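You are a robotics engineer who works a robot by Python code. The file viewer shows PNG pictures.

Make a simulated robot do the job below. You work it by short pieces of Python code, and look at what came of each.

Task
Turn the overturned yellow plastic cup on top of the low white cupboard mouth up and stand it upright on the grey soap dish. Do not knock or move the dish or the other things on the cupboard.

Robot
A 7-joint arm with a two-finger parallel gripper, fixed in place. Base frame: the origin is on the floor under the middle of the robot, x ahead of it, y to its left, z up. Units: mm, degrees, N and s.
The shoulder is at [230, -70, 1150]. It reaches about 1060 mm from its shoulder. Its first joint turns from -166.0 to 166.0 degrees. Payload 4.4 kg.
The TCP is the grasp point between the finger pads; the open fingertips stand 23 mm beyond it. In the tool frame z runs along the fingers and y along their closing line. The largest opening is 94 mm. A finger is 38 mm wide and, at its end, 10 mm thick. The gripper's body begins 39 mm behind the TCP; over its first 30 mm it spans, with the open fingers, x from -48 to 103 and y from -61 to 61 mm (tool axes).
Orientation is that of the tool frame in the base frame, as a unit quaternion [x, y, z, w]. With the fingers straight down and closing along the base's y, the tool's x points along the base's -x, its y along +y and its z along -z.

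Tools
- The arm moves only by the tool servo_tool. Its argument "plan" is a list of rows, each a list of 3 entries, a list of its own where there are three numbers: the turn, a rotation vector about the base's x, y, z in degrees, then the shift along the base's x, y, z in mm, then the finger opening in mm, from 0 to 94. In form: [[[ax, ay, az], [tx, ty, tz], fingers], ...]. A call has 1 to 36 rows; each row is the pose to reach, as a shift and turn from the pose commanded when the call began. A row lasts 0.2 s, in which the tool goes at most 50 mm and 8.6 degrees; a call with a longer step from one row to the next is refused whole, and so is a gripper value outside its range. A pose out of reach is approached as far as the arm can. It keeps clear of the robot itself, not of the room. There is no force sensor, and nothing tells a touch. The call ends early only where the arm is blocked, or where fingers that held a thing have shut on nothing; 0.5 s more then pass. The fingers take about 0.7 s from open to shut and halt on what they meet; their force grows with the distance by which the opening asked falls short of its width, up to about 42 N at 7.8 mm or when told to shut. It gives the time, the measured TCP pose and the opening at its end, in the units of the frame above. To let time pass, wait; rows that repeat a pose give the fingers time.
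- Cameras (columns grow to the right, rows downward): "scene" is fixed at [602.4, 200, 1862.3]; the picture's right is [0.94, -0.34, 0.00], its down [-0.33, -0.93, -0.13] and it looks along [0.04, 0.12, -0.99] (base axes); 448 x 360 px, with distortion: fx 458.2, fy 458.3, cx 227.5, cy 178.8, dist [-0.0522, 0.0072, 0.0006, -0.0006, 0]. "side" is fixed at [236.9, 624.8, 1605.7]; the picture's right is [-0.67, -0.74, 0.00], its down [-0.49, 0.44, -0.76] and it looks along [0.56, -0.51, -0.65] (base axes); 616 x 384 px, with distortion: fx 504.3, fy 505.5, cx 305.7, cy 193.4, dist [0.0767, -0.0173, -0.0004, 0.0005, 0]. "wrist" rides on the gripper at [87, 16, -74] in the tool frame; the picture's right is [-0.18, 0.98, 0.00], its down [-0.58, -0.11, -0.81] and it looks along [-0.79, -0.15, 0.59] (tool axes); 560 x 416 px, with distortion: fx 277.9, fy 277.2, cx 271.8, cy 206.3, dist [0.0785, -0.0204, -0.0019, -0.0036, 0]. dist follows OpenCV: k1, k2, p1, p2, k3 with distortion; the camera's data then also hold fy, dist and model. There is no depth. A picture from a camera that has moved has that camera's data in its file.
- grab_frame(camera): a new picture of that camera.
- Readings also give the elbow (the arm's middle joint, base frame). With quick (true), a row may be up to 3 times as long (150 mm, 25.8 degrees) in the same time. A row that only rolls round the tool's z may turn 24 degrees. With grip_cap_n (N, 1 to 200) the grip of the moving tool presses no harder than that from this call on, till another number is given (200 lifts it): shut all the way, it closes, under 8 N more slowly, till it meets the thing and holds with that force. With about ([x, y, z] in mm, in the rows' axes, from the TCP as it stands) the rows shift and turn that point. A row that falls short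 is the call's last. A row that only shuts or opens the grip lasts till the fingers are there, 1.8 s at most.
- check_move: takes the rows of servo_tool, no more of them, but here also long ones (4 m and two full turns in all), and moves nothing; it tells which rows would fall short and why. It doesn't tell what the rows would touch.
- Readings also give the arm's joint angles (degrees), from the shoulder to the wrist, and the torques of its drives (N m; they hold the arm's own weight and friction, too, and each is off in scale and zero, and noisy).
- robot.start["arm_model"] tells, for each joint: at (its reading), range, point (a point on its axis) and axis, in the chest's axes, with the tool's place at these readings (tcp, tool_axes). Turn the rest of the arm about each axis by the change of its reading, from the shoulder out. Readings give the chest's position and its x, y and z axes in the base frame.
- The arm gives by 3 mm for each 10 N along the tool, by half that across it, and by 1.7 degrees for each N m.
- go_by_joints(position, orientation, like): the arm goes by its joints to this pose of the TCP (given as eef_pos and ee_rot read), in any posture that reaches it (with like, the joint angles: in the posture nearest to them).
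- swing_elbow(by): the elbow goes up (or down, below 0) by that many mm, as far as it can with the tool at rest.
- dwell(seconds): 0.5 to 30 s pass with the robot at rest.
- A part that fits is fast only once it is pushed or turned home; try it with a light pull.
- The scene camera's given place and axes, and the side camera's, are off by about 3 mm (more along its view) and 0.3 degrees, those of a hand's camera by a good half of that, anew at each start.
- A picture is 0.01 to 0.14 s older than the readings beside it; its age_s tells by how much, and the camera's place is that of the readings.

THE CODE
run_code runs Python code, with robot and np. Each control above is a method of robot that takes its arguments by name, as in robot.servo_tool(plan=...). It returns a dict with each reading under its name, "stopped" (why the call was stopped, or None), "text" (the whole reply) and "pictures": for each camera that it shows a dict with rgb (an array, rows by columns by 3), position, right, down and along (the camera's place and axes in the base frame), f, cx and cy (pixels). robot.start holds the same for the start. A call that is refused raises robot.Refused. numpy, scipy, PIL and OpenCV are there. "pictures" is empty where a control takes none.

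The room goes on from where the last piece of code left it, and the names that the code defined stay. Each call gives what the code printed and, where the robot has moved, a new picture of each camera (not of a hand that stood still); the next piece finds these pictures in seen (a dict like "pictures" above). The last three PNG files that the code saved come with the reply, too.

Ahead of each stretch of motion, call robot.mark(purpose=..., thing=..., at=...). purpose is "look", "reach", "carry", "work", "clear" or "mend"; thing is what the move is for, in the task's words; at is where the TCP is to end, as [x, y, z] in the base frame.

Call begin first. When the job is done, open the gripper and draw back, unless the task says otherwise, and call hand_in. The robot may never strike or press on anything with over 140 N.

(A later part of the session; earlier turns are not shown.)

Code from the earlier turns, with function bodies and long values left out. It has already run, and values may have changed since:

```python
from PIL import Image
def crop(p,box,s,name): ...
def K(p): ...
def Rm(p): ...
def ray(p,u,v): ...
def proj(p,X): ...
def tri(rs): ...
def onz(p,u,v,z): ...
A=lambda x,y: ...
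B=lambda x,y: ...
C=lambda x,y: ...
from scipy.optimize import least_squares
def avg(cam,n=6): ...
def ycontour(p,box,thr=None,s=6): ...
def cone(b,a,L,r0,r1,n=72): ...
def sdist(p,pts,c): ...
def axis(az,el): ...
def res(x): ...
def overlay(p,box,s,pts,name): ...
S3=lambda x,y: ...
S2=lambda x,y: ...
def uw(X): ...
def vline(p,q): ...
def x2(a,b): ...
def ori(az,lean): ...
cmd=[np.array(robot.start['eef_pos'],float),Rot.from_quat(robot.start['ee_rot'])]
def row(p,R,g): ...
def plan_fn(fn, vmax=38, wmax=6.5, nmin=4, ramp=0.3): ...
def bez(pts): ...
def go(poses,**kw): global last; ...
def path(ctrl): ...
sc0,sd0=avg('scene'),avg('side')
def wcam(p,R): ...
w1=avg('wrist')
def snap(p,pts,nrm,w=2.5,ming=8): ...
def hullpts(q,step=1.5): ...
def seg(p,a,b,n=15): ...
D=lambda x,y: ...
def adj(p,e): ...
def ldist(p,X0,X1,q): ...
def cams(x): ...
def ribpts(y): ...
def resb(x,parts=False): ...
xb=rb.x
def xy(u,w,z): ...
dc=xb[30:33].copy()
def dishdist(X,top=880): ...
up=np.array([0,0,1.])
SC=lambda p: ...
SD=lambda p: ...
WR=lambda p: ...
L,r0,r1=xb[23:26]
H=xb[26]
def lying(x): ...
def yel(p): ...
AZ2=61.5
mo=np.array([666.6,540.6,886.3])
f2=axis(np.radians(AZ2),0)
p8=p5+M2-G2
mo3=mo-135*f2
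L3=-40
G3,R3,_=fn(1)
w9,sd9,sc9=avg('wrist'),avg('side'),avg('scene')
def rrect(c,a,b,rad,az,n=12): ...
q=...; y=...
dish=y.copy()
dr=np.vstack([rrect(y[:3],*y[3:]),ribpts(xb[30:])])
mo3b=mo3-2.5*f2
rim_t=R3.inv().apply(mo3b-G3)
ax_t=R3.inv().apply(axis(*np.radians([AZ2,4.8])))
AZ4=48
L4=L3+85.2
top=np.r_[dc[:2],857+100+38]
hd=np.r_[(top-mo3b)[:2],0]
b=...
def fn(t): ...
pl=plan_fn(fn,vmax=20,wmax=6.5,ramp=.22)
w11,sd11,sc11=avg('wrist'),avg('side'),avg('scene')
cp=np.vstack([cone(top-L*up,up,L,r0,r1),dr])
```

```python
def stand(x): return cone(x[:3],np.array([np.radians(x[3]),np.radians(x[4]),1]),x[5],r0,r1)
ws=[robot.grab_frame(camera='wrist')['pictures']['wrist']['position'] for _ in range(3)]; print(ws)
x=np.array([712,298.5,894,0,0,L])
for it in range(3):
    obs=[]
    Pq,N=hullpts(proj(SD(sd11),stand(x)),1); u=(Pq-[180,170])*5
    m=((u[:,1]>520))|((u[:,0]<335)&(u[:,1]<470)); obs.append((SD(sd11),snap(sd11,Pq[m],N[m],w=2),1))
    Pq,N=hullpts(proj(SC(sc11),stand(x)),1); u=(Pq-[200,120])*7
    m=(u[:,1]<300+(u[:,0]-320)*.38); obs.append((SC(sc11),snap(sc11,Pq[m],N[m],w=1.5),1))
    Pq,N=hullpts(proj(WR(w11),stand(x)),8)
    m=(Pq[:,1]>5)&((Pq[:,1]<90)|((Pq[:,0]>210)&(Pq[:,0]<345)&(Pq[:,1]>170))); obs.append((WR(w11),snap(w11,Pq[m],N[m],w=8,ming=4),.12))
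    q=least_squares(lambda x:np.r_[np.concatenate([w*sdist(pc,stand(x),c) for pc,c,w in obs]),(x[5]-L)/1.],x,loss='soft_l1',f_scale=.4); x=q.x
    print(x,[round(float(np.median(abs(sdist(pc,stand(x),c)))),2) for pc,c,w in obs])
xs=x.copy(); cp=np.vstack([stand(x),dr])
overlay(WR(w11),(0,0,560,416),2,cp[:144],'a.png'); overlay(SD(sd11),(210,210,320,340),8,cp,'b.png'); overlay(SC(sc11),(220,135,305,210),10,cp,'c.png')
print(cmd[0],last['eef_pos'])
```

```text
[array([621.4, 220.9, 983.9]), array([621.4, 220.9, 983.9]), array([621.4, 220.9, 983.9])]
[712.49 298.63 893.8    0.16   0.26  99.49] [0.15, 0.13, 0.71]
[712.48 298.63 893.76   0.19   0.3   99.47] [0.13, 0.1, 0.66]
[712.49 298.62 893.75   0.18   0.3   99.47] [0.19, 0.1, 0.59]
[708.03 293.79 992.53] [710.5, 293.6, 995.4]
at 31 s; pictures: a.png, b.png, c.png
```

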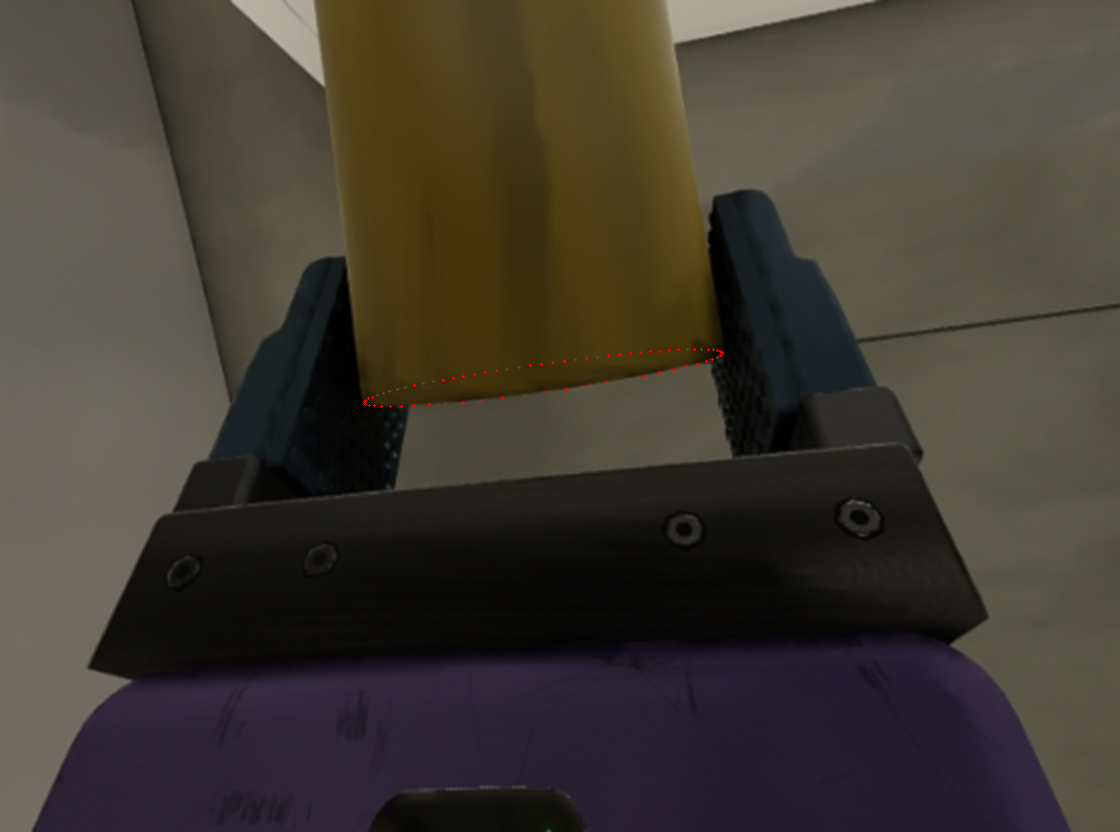

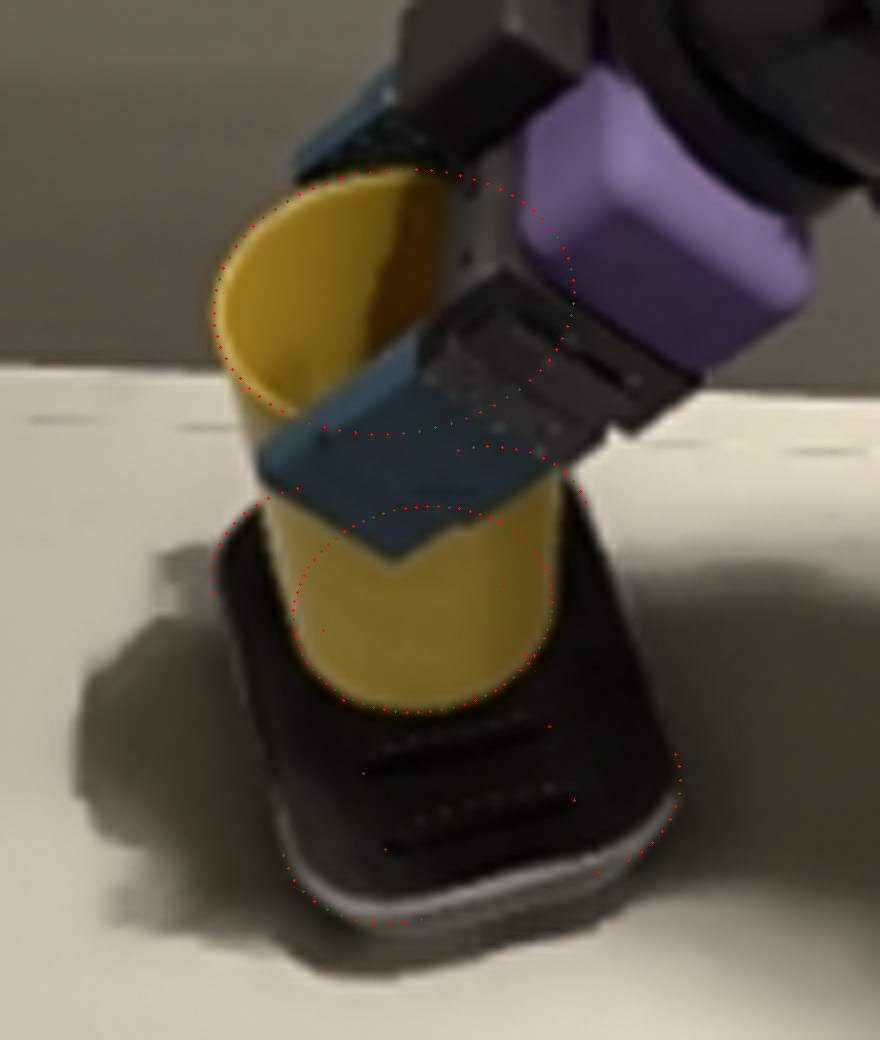

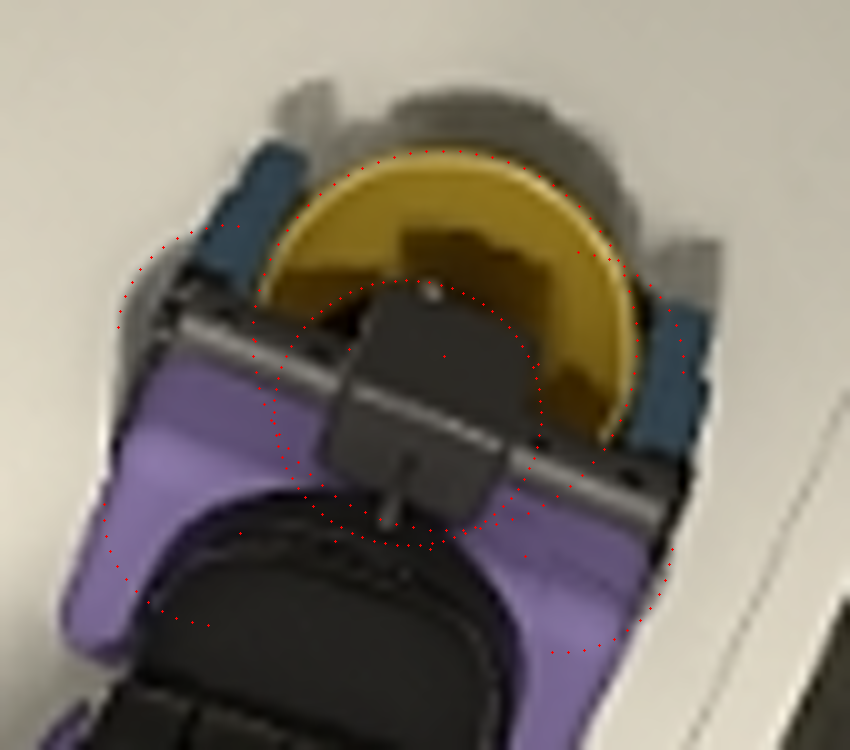

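```python
R4=cmd[1]; S4=cmd[0].copy(); G4=S4+np.array([-2.2,-2.2,-38.0])
robot.mark(purpose="carry",thing="yellow plastic cup",at=G4.tolist())
pl=[(S4+np.r_[(G4-S4)[:2]*min(1,s*1.8),(G4-S4)[2]*s],R4,62) for s in (.1,.28,.5,.7,.84,.93,.98,1)]
r=go(pl)
w12,sd12,sc12=avg('wrist'),avg('side'),avg('scene')
x=xs.copy(); x[:3]+=G4-S4; cp=np.vstack([stand(x),dr])
overlay(WR(w12),(0,0,560,416),2,cp,'a.png'); overlay(SD(sd12),(210,210,320,340),8,cp,'b.png'); overlay(SC(sc12),(220,135,305,210),10,cp,'c.png')
```

```text
8 rows; stopped: None
time: 32.4
eef_pos: [707.8, 293.4, 958.9]
ee_rot: [-0.376, 0.843, 0.158, 0.351]
grip_width: 73.0
joint angles: [-31.9, 40.7, 2.9, 125.5, -16.6, -31.4, 3.1]
joint torques: [0.95, -19.67, 1.52, -1.81, -0.32, 0.41, 0.08]
elbow: [511.4, 110.5, 1476.2]
joints allow a turn about the tool's z of: [300.0, -280.0]
chest position: [233.0, -0.2, 1149.7]
chest axes: [[1.0, 0.0, -0.001], [0.0, 1.0, -0.0001], [0.001, 0.0001, 1.0]]
err [1.97 1.81 4.37] [0.15 0.05 0.13]
at 32 s; pictures: scene, wrist, side, a.png, b.png, c.png
```

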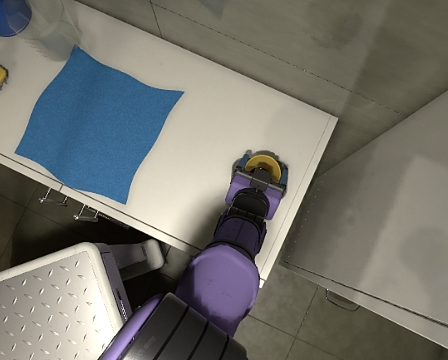

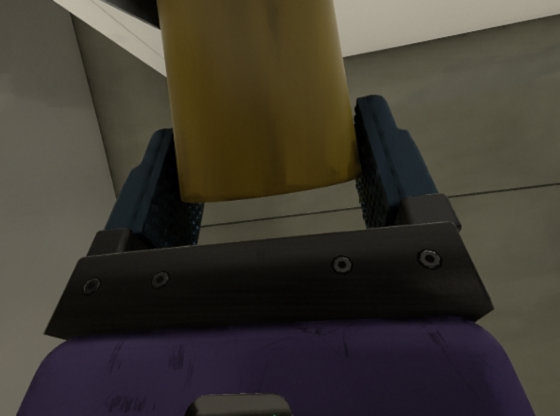

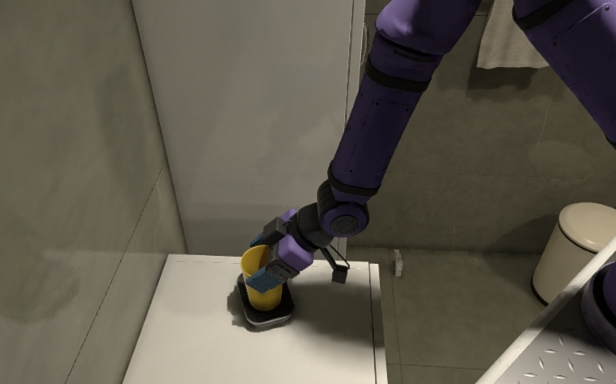

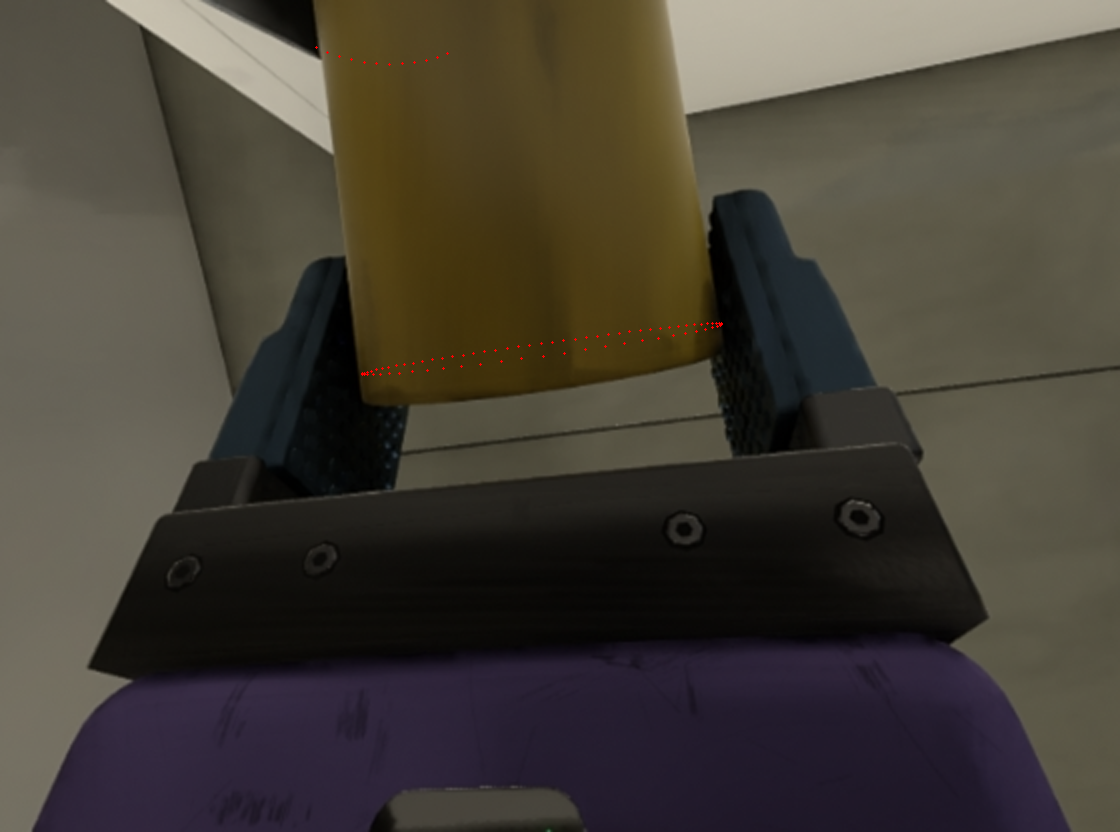

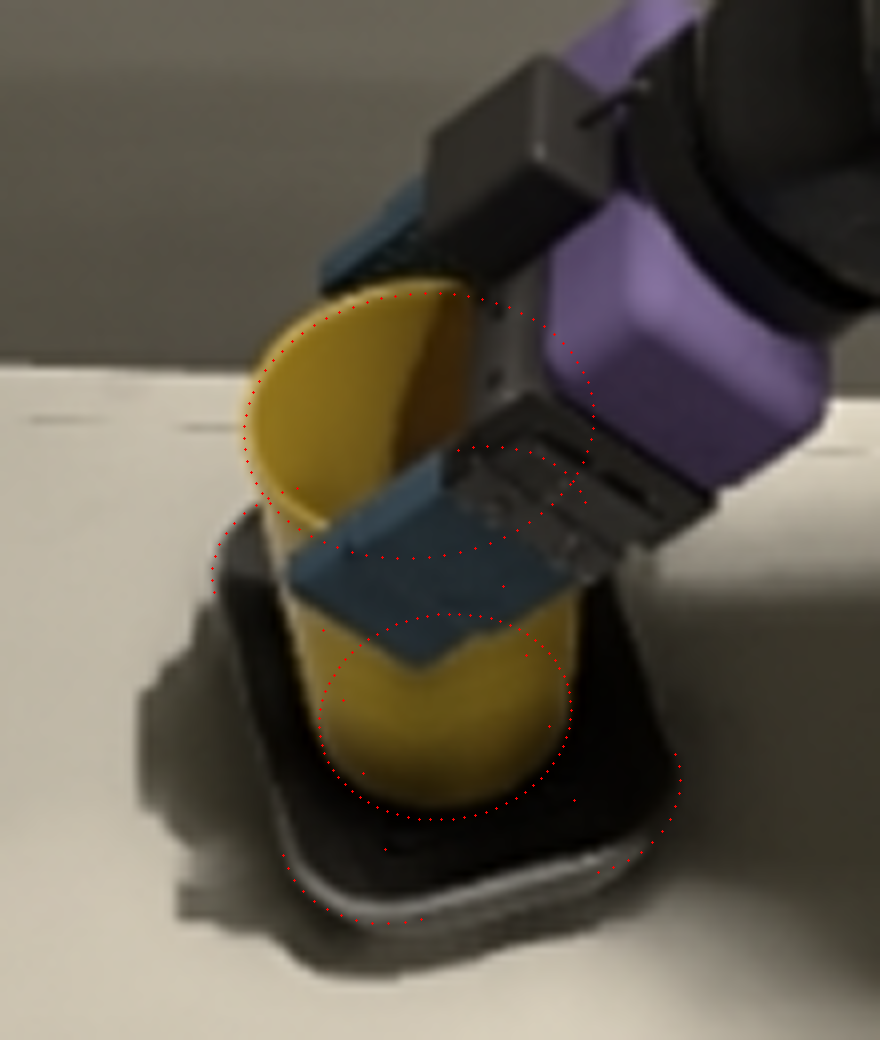

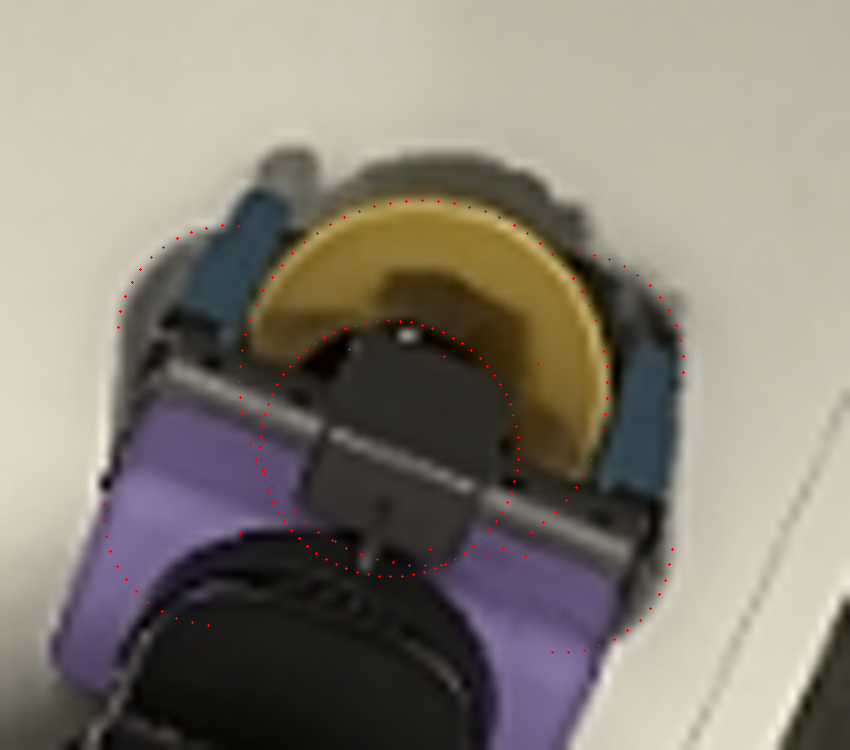

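```python
z4=R4.apply([0,0,1]); E4=G4-130*z4+15*up
robot.mark(purpose="clear",thing="yellow plastic cup",at=E4.tolist())
pl=[(G4,R4,94)]+plan_fn(lambda t:(G4+(E4-G4)*t,R4,94),vmax=28,ramp=.4)
r=go(pl)
w13,sd13,sc13=avg('wrist'),avg('side'),avg('scene')
x=np.array([710.5,296.5,859.5,0,0,L])
for it in range(3):
    obs=[(pc,snap(p,*hullpts(proj(pc,stand(x)),1),w=1.5)) for p,pc in((sd13,SD(sd13)),(sc13,SC(sc13)))]
    q=least_squares(lambda x:np.r_[np.concatenate([sdist(pc,stand(x),c) for pc,c in obs]),(x[5]-L)*3],x,loss='soft_l1',f_scale=.4); x=q.x
print('cup base, tilt',x,'dish',dish[:2]); cp=np.vstack([stand(x),dr[:48]])
overlay(SD(sd13),(210,210,320,340),8,cp,'a.png'); overlay(SC(sc13),(220,135,305,210),10,cp,'b.png')
Image.fromarray(np.clip(128+(sc13['rgb'].astype(int)-sc0['rgb']),0,255).astype(np.uint8)).resize((1120,900)).save('c.png')
```

```text
9 rows; stopped: None
time: 34.9
eef_pos: [644.7, 224.5, 1064.4]
ee_rot: [-0.375, 0.844, 0.157, 0.35]
grip_width: 94.0
joint angles: [-25.3, 22.2, 6.5, 139.2, -23.0, -26.6, 7.2]
joint torques: [2.13, -18.8, 2.07, -5.64, -0.24, -0.93, 0.17]
elbow: [422.3, 26.3, 1564.7]
joints allow a turn about the tool's z of: [300.0, -280.0]
chest position: [233.2, -0.1, 1149.6]
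chest axes: [[1.0, 0.0, -0.0012], [0.0, 1.0, -0.0001], [0.0012, 0.0001, 1.0]]
err [0.59 1.47 3.27] [ 0.03  0.17 -0.03]
cup base, tilt [710.2  297.15 859.91   0.06  -0.3   99.62] dish [710.37 296.67]
at 35 s; pictures: scene, wrist, side, a.png, b.png, c.png
```

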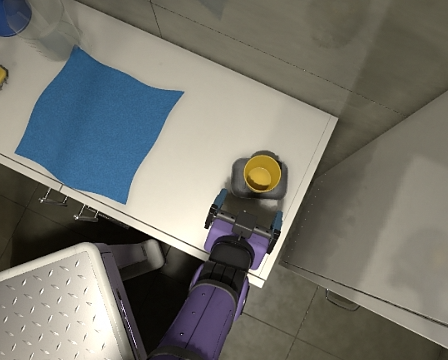

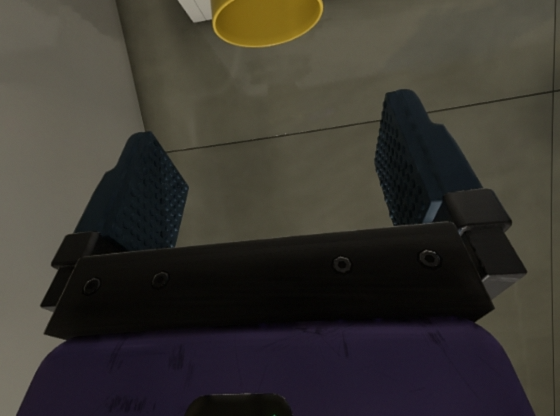

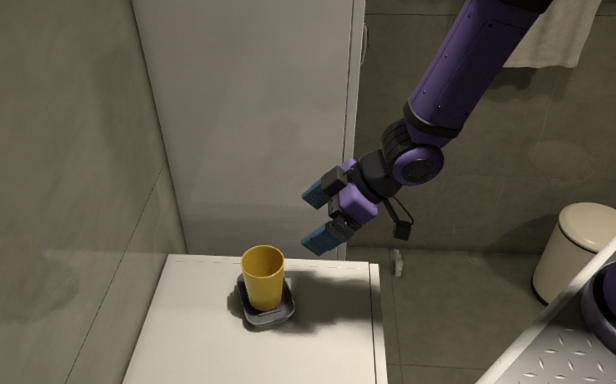

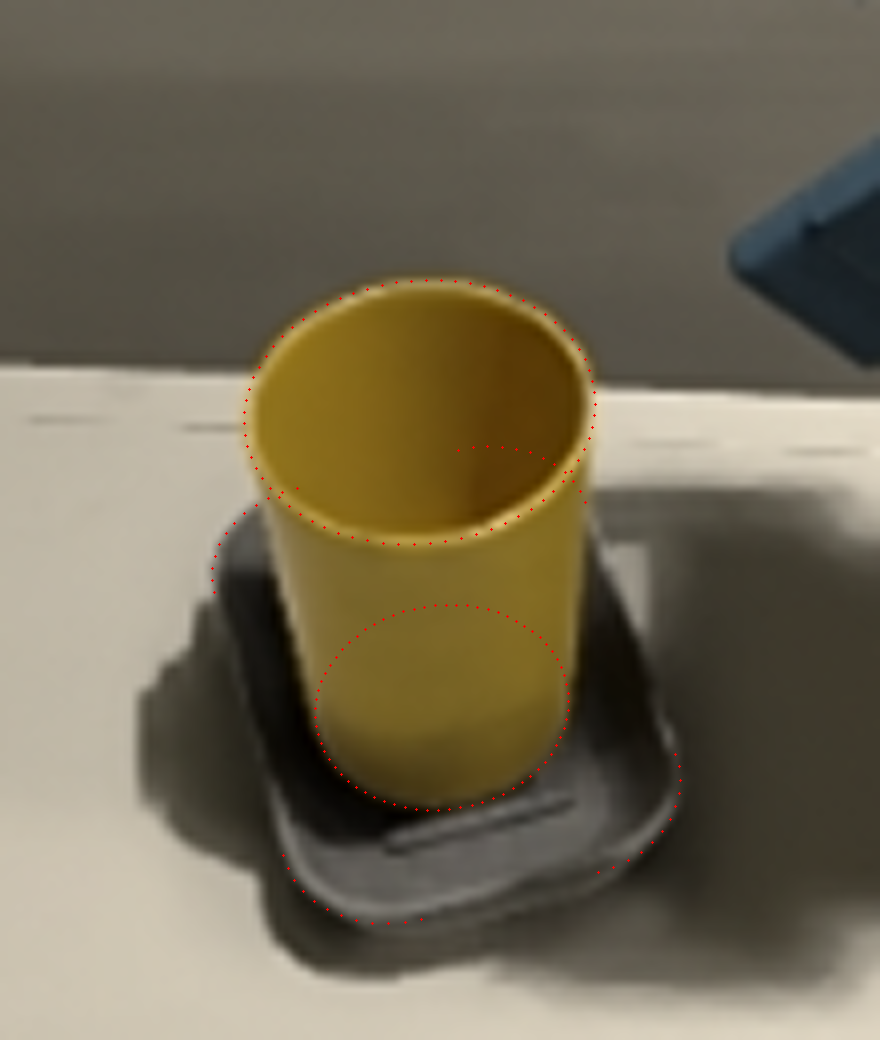

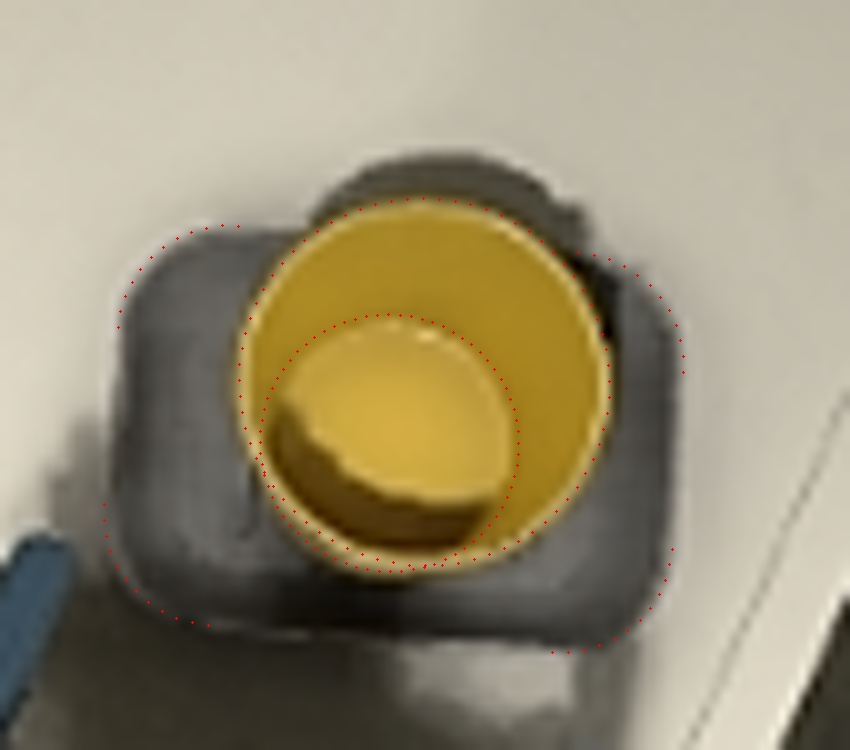

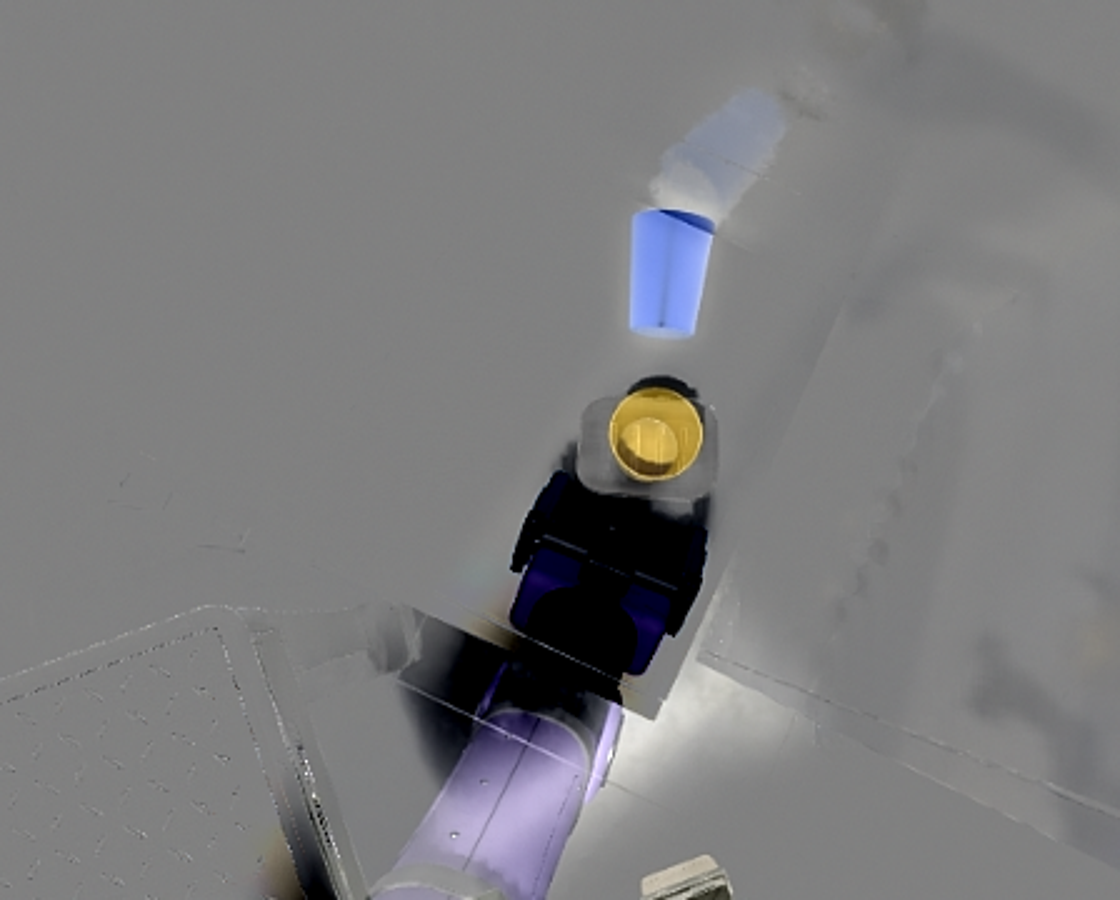

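Request:
hand_in()

```text
Handed in.
```

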